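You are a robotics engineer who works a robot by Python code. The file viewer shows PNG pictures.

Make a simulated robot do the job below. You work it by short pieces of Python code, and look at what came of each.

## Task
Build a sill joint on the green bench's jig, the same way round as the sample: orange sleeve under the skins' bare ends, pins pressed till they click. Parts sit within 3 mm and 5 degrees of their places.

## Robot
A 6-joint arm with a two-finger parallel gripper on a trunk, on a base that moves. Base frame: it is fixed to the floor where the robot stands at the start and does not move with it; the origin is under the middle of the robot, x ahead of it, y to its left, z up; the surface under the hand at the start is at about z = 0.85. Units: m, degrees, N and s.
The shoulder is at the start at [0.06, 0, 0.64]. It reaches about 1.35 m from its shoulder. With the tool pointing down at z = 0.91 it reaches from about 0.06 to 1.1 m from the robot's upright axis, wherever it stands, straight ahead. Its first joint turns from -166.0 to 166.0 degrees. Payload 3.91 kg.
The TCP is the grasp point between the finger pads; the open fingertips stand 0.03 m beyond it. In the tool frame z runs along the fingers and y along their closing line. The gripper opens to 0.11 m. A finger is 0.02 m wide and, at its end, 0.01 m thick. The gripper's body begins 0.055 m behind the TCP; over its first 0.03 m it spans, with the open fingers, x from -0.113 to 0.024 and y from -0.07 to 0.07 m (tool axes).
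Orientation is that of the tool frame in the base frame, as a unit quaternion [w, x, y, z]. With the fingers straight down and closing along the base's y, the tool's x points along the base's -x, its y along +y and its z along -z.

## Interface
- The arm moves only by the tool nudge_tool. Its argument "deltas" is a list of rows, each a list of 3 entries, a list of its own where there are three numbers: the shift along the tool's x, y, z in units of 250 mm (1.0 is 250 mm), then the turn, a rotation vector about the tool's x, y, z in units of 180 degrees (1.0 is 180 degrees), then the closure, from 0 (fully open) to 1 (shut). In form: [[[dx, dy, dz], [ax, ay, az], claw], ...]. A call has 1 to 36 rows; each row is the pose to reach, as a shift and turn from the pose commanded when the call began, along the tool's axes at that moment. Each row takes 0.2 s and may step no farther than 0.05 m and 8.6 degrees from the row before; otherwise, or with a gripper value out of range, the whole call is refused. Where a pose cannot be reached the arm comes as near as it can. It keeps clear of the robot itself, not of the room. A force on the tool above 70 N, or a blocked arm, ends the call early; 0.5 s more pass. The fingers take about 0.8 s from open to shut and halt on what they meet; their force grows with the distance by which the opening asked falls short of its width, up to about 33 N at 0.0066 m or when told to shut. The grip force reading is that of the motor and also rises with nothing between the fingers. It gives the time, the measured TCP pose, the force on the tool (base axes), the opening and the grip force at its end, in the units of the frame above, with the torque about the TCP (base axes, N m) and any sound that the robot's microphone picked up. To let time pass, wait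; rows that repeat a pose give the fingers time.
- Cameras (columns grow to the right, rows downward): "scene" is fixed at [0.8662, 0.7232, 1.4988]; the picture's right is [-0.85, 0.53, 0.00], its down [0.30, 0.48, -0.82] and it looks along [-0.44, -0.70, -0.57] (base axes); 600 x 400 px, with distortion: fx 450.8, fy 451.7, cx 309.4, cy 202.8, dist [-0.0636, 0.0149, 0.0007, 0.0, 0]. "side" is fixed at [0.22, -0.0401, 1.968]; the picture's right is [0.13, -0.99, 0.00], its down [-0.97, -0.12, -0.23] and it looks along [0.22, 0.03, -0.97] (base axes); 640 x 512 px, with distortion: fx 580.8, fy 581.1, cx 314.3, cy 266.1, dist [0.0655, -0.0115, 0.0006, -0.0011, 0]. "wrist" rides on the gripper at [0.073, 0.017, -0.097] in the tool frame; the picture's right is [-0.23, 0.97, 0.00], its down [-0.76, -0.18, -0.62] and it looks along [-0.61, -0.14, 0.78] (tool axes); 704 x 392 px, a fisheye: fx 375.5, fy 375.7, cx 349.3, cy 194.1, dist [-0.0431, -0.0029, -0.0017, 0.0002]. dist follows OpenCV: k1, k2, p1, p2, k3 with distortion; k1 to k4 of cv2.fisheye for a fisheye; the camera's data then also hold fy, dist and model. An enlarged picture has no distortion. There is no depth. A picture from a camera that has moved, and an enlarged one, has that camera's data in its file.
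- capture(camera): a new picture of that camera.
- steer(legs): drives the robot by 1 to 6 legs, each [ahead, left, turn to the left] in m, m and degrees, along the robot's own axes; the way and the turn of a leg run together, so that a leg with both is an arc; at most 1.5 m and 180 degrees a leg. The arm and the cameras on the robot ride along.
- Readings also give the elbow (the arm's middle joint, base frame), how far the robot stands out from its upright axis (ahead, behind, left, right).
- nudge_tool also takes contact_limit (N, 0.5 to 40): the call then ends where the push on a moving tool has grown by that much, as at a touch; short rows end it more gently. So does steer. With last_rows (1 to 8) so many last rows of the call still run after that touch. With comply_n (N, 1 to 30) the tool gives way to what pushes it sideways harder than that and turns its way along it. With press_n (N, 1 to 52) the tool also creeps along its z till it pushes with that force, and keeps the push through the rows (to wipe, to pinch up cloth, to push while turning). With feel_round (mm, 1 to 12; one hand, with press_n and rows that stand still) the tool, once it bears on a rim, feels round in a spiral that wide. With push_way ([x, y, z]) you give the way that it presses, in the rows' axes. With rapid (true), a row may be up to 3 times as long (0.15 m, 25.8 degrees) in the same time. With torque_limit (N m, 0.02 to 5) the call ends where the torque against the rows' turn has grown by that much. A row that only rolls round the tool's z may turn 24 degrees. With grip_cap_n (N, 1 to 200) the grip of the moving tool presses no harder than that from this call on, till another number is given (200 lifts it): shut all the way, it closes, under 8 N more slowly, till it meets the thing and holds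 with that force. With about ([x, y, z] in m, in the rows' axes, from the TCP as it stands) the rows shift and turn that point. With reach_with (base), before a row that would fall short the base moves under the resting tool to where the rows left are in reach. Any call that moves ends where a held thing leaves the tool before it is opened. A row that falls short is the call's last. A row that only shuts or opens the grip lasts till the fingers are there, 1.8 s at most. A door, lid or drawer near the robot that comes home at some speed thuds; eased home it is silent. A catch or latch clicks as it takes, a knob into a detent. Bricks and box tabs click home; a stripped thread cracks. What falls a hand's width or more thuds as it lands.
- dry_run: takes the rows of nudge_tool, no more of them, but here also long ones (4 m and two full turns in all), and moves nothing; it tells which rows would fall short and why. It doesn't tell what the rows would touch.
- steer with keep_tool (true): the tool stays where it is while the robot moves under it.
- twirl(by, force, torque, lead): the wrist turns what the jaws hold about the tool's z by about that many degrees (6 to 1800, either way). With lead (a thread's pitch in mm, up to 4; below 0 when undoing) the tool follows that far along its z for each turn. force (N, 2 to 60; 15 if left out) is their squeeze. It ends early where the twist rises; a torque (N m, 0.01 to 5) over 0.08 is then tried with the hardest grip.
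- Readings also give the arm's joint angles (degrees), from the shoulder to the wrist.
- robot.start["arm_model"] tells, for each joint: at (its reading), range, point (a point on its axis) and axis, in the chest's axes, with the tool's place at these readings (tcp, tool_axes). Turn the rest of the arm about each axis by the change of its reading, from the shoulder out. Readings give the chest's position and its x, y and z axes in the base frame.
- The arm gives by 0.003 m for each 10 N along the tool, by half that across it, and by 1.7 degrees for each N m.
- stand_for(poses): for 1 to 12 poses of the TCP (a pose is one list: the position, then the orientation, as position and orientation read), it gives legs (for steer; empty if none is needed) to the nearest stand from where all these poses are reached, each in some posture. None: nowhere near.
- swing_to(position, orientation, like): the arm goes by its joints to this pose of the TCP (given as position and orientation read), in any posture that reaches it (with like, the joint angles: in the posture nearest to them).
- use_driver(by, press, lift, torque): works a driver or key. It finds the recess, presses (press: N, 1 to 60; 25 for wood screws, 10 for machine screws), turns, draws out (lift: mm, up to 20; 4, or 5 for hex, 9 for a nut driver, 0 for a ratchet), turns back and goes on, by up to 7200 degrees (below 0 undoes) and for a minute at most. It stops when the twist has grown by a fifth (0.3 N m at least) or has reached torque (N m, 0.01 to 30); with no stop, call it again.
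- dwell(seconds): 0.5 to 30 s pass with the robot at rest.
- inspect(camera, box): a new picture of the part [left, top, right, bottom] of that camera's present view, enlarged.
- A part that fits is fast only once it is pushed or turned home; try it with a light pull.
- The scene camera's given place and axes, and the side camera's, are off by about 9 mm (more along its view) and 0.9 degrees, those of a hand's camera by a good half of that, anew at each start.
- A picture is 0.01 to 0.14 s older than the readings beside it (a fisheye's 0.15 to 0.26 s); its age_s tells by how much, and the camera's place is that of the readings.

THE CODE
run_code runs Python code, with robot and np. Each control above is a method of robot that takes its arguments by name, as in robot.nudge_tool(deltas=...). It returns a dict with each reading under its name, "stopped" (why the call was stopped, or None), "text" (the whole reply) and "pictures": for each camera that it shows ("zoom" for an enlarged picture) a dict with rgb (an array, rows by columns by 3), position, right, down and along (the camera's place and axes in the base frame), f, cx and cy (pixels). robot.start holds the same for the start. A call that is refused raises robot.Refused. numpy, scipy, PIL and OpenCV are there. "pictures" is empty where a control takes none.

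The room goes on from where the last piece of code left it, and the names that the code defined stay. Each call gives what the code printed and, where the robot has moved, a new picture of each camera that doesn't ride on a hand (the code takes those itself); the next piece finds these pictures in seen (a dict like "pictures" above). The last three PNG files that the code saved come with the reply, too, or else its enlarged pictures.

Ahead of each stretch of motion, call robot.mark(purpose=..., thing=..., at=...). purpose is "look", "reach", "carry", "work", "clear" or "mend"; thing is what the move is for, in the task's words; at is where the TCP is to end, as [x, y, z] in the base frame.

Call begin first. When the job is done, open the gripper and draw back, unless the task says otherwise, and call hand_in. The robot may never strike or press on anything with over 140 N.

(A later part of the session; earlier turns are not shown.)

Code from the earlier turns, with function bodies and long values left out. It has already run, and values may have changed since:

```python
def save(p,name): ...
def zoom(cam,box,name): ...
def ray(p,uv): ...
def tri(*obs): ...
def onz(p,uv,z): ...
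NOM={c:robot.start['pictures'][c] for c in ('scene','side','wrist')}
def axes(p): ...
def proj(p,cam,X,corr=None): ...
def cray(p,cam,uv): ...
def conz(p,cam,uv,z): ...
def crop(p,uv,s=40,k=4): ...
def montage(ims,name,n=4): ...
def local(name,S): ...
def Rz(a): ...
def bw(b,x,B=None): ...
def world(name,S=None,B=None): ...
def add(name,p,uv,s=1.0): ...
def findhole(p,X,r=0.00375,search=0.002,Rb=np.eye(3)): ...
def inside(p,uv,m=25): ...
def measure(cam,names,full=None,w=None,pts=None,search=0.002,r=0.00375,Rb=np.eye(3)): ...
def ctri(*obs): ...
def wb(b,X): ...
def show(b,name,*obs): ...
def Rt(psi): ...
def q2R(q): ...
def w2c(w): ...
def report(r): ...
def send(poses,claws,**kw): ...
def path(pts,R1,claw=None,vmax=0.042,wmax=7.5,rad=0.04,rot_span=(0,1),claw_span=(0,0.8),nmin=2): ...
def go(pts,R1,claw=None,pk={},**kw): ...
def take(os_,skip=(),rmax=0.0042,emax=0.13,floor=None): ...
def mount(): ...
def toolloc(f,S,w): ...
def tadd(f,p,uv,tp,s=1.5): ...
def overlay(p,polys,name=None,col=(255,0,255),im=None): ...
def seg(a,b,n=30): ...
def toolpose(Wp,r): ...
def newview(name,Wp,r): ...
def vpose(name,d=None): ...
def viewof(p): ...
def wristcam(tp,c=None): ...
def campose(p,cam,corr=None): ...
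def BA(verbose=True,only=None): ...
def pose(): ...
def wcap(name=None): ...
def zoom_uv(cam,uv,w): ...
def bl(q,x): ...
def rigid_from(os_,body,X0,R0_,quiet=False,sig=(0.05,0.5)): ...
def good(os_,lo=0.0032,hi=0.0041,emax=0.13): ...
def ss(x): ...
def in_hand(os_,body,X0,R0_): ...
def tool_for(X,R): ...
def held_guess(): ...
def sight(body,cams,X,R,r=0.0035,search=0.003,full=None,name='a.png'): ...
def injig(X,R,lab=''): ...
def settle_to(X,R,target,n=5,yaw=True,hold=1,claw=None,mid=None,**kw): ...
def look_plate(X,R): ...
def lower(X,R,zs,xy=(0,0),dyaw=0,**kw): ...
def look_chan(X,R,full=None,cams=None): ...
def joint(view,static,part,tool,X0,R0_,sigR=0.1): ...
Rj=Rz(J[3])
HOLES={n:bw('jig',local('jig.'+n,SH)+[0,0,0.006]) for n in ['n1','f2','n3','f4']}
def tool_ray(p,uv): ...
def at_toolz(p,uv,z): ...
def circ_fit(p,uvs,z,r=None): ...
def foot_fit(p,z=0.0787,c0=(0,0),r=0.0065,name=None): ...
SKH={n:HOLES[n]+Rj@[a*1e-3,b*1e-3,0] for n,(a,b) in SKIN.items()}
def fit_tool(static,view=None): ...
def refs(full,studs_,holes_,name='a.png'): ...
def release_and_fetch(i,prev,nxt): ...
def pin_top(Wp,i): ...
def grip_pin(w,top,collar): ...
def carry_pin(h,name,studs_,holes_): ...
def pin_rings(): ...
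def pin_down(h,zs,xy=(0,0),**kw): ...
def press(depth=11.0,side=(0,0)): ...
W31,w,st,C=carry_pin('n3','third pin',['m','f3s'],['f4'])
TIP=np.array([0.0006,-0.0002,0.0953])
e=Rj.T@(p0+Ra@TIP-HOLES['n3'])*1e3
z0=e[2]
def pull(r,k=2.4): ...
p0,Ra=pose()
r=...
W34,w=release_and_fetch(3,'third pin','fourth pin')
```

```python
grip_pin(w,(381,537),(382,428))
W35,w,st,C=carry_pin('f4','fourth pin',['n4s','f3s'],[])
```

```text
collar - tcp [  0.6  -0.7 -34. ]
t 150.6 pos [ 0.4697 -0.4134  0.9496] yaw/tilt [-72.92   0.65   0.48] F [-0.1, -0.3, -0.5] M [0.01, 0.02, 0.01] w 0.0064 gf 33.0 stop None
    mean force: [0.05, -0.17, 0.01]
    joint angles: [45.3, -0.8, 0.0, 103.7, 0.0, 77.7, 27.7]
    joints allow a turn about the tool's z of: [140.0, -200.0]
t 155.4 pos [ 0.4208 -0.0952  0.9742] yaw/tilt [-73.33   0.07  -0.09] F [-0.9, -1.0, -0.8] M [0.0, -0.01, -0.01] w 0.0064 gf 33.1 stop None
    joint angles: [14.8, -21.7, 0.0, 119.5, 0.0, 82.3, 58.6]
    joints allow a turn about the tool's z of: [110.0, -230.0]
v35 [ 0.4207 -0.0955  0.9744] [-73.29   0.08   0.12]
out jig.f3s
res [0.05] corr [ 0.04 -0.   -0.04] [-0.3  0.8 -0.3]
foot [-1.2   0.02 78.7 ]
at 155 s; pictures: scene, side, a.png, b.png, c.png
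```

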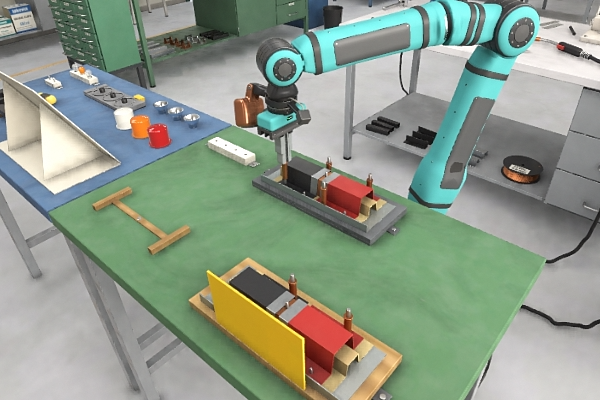

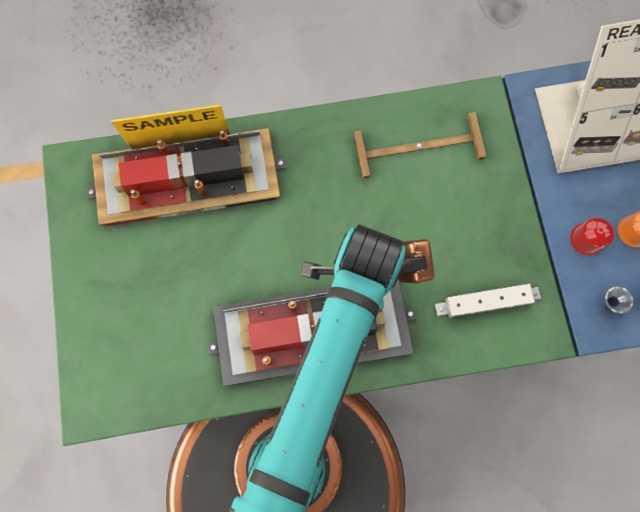

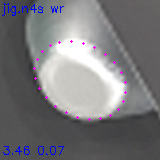

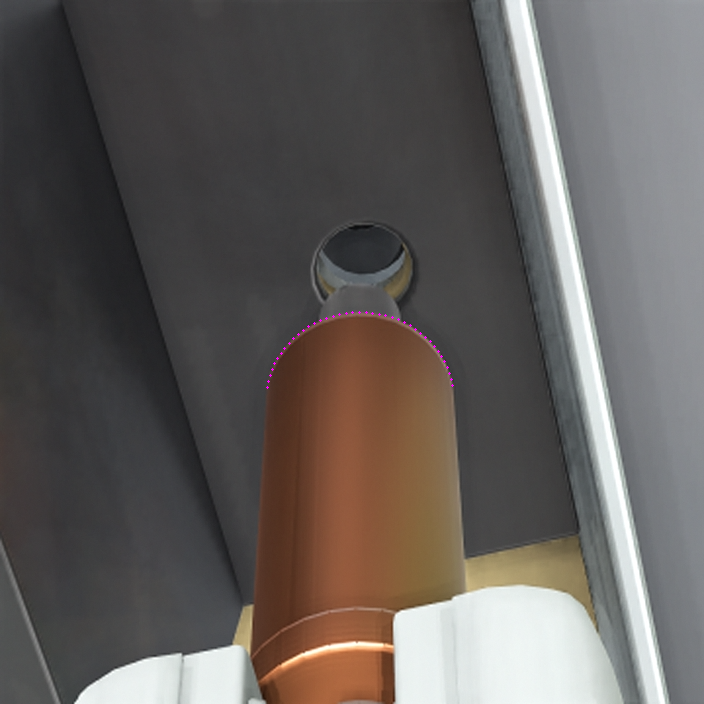

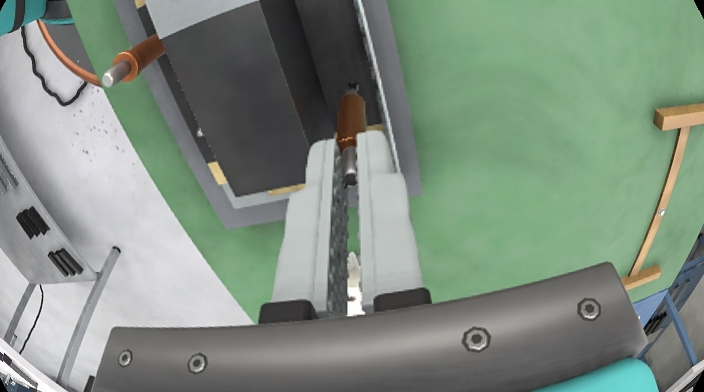

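```python
st.append((w,(364,270),HOLES['f4']+Rj@[0.0005,0.0007,0],1.5e-4)); fit_tool(st)
TIP=np.array([-0.0010,0.0001,0.0947])
p0,Ra=pose(); e=Rj.T@(p0+Ra@TIP-HOLES['f4'])*1e3; print('tip - jig hole',e.round(2))
robot.mark(purpose='work',thing='fourth pin',at=list(map(float,HOLES['f4']+[0,0,0.078])))
z0=e[2]
pin_down('f4',[z0-1.5,z0-3.5,1.2,-0.5,-2,-4,-6,-8,-10],xy=(0.0,0.0002),contact_limit=6)
W36=wcap()
p0,Ra=pose(); print('tip - jig hole',(Rj.T@(p0+Ra@TIP-HOLES['f4'])*1e3).round(2))
sc=zoom_uv('scene',proj(NOM['scene'],'scene',HOLES['f4']+[0,0,0.025]),50); save(sc,'a.png')
```

```text
res [0.03 0.02] corr [ 0.05  0.01 -0.02] [-0.2  0.9 -0.2]
tip - jig hole [-0.09  0.42  7.31]
t 157.6 pos [ 0.4204 -0.095   0.9585] yaw/tilt [-73.33  -0.09  -0.07] F [0.9, 0.0, 2.8] M [0.06, -0.06, 0.02] w 0.0064 gf 33.4 stop None
    joint angles: [14.8, -21.6, 0.0, 121.1, -0.1, 80.4, 58.5]
    joints allow a turn about the tool's z of: [110.0, -230.0]
v36 [ 0.4206 -0.0953  0.9585] [-73.35  -0.06  -0.04]
tip - jig hole [ 0.99  0.37 -8.38]
at 158 s; pictures: scene, side, a.png
```

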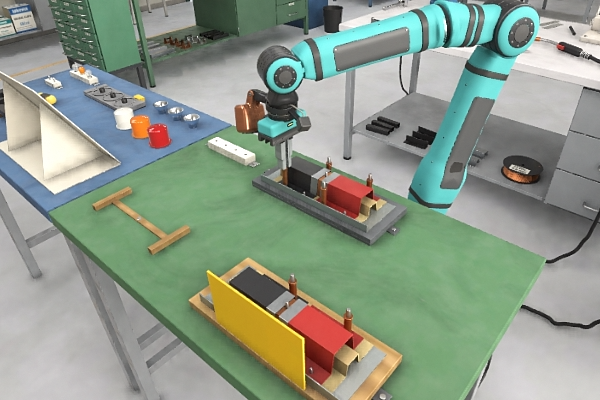

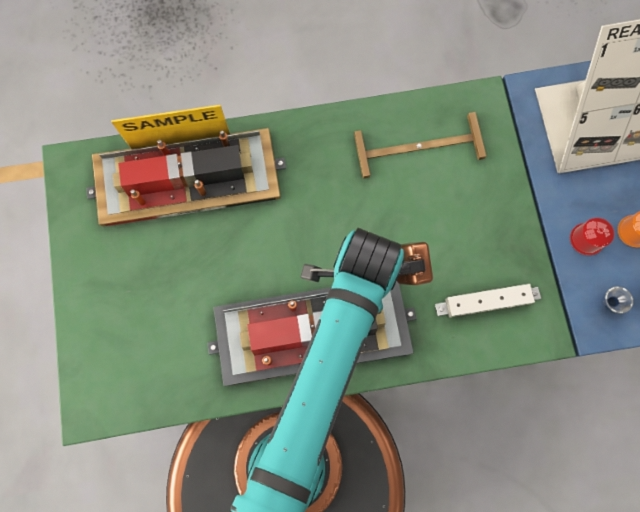

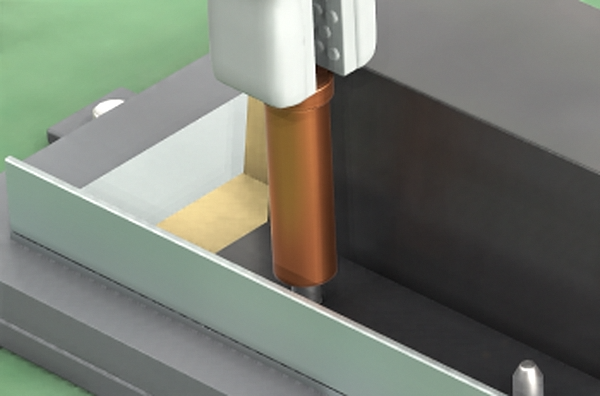

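```python
r=press(12.0,(-0.0003,0.0002))
p0,Ra=pose(); print('tip - jig hole',(Rj.T@(p0+Ra@TIP-HOLES['f4'])*1e3).round(2))
if 'heard' in r: r=pull(r,2.45)
sc=zoom_uv('scene',proj(NOM['scene'],'scene',HOLES['f4']+[0,0,0.025]),50); save(sc,'a.png')
```

```text
t 159.8 pos [ 0.4198 -0.0947  0.9501] yaw/tilt [-73.42  -0.41  -0.02] F [4.1, 0.8, 16.1] M [0.01, -0.19, -0.02] w 0.0064 gf 33.1 stop None
    mean force: [3.56, 0.07, 16.25]
    joint angles: [14.9, -21.8, 0.0, 122.0, 0.1, 79.3, 58.4]
    joints allow a turn about the tool's z of: [110.0, -230.0]
    heard: snap
tip - jig hole [  0.34   0.37 -16.75]
t 160.9 pos [ 0.4199 -0.0947  0.9501] yaw/tilt [-73.42  -0.32   0.05] F [3.5, 0.2, -5.1] M [0.0, -0.27, 0.0] w 0.0064 gf 32.7 stop None
    mean force: [3.41, -0.36, -4.87]
    joint angles: [14.9, -21.8, 0.0, 122.0, 0.1, 79.4, 58.5]
    joints allow a turn about the tool's z of: [110.0, -230.0]
at 161 s; pictures: scene, side, a.png
```

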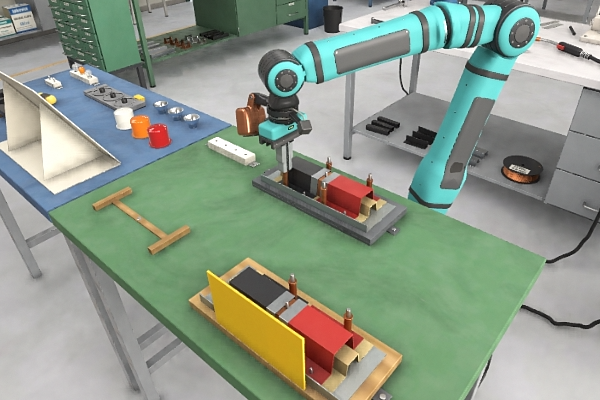

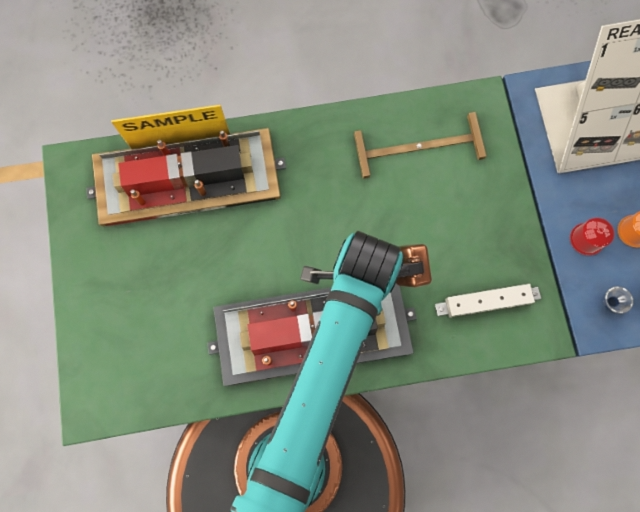

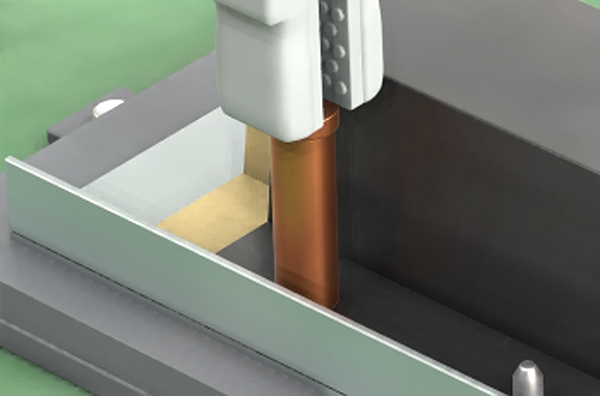

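```python
p0,Ra=pose(); g=np.array([0.45,-0.30,1.09])
robot.mark(purpose='clear',thing='fourth pin',at=list(map(float,g)))
send([(p0,Ra)],[w2c(0.022)])
p0,Ra=pose()
go([p0+[0,0,0.075],g],Ra,0.0,pk=dict(rad=0.04,claw_span=(0.2,0.9),vmax=0.036))
F1=zoom_uv('side',(313,330),200); save(F1,'a.png')
F2=zoom_uv('scene',(330,190),160); save(F2,'b.png')
F3=zoom_uv('side',(186,172),200); save(F3,'c.png')
for h in HOLES:
    X_=HOLES[h]+[0,0,0.062]
    oa,_=measure('side',['jig.'+h],pts={'jig.'+h:X_},r=0.003,search=0.0016); ob,_=measure('scene',['jig.'+h],pts={'jig.'+h:X_},r=0.003,search=0.0016)
    P,e=ctri((oa[0][1],oa[0][2]),(ob[0][1],ob[0][2])); print(h,'pin top off mm',(Rj.T@(P-X_)*1e3).round(1),round(e*1e3,2))
```

```text
t 161.9 pos [ 0.4196 -0.0949  0.9501] yaw/tilt [-73.42  -0.34  -0.11] F [-0.1, 0.4, 0.0] M [-0.02, 0.0, 0.02] w 0.0217 gf 0.0 stop None
    mean force: [0.76, -0.43, -0.08]
    joint angles: [14.9, -21.8, 0.0, 122.0, 0.0, 79.4, 58.5]
    joints allow a turn about the tool's z of: [110.0, -230.0]
t 165.0 pos [ 0.4529 -0.3001  1.0921] yaw/tilt [-73.49  -0.09  -0.07] F [-0.4, 0.5, 0.5] M [-0.02, 0.0, 0.01] w 0.11 gf 0.0 stop None
    joint angles: [37.5, -9.6, 0.0, 97.5, 0.0, 91.9, 35.9]
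    joints allow a turn about the tool's z of: [130.0, -200.0]
n1 pin top off mm [-1.5 -0.1  0.7] 0.03
f2 pin top off mm [ 0.2 -0.1 -0. ] 0.12
n3 pin top off mm [-1.2 -0.1  0.6] 0.04
f4 pin top off mm [-0.5 -0.4 -0.1] 0.13
at 165 s; pictures: scene, side, a.png, b.png, c.png
```

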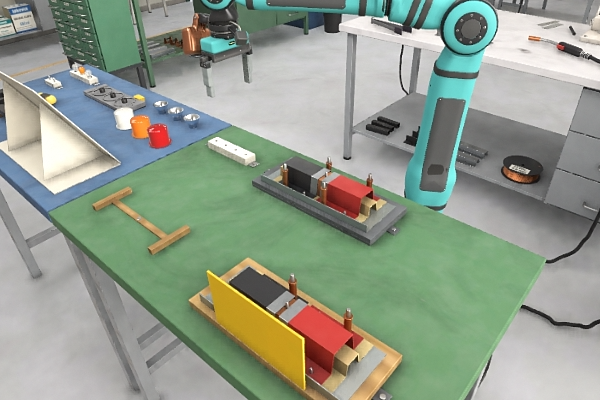

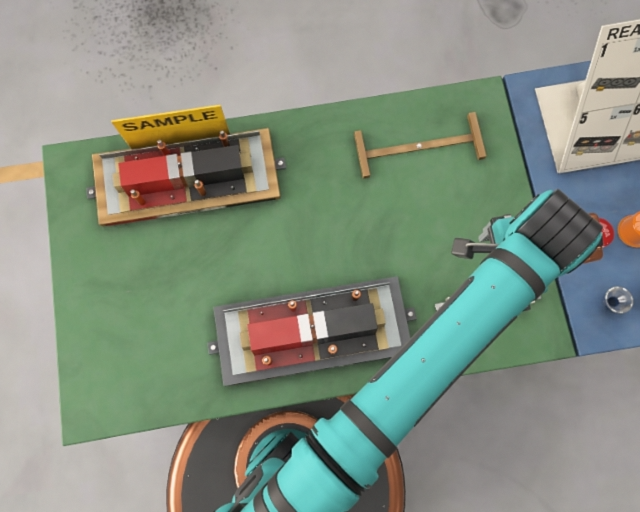

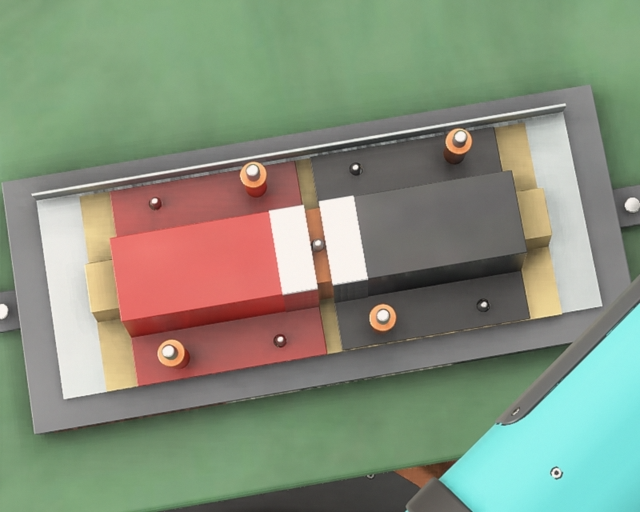

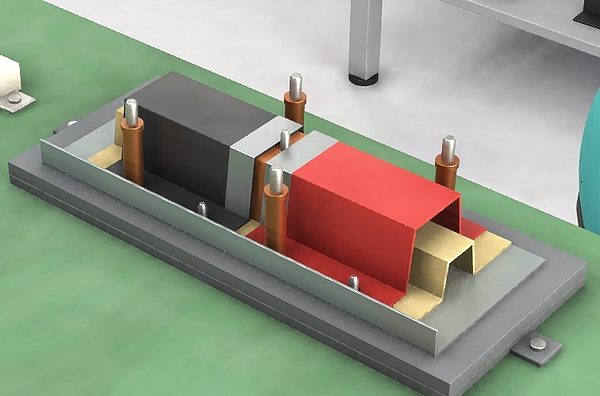

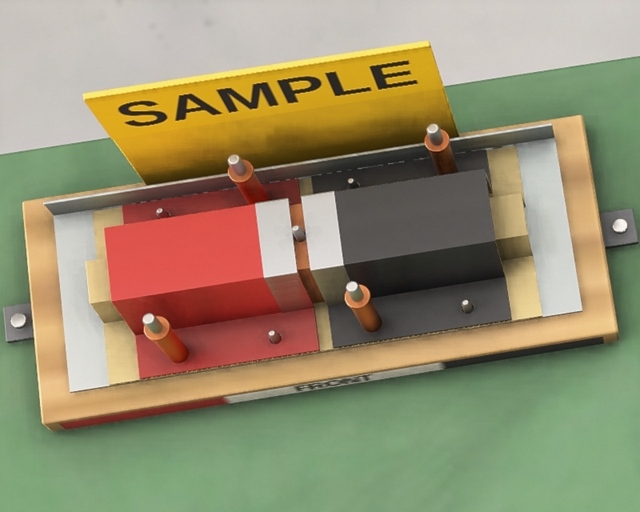

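```python
for nm,a,b,nom in [('blk far-left',(255,158),(319,201),(4,23.8,50)),('blk near-right',(172,71),(526,251),(116,-23.8,50)),('red far-left',(416,229),(110,239),(-116,23.8,50)),('red near-right',(316,130),(317,289),(-4,-23.8,50)),
                   ('chan top far-left',(446,261),(85,264),(-135,13.5,29)),('chan near-left',(512,243),(107,390),(-135,-58,4)),('plate near-left',(547,260),(64,398),(-160,-58,2)),('lip top right',(41,140),(565,104),(160,61,20))]:
    X_,e=ctri((F2,a),(F1,b)); print(nm,(wb('jig',X_)*1e3-nom).round(1),round(e*1e3,2))
save(zoom_uv('side',(300,365),150),'a.png')
```

```text
blk far-left [ 0.5  0.8 -0.1] 0.31
blk near-right [-0.   0.9 -0. ] 0.16
red far-left [-0.3 -0.9 -0.6] 0.36
red near-right [-0.9 -0.9  0.4] 0.4
chan top far-left [1.2 0.7 0.4] 0.3
chan near-left [-0.   0.3 -0.9] 0.74
plate near-left [-0.4  0.1 -0.3] 0.65
lip top right [-0.9  1.1 -0.8] 0.25
at 165 s; pictures: a.png
```

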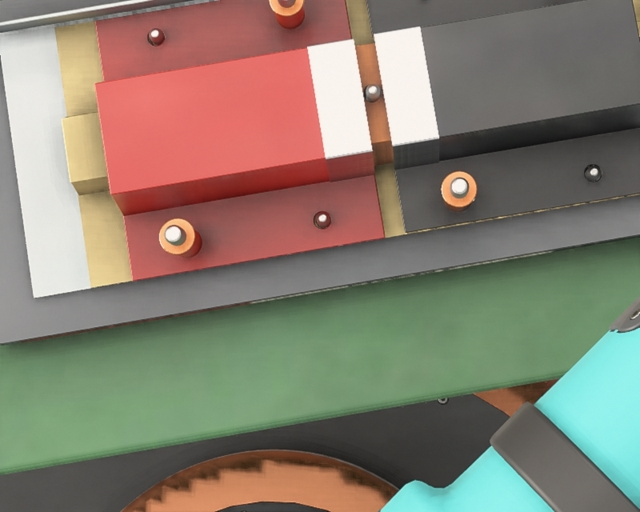

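Request:
hand_in()

```text
Handed in.
```

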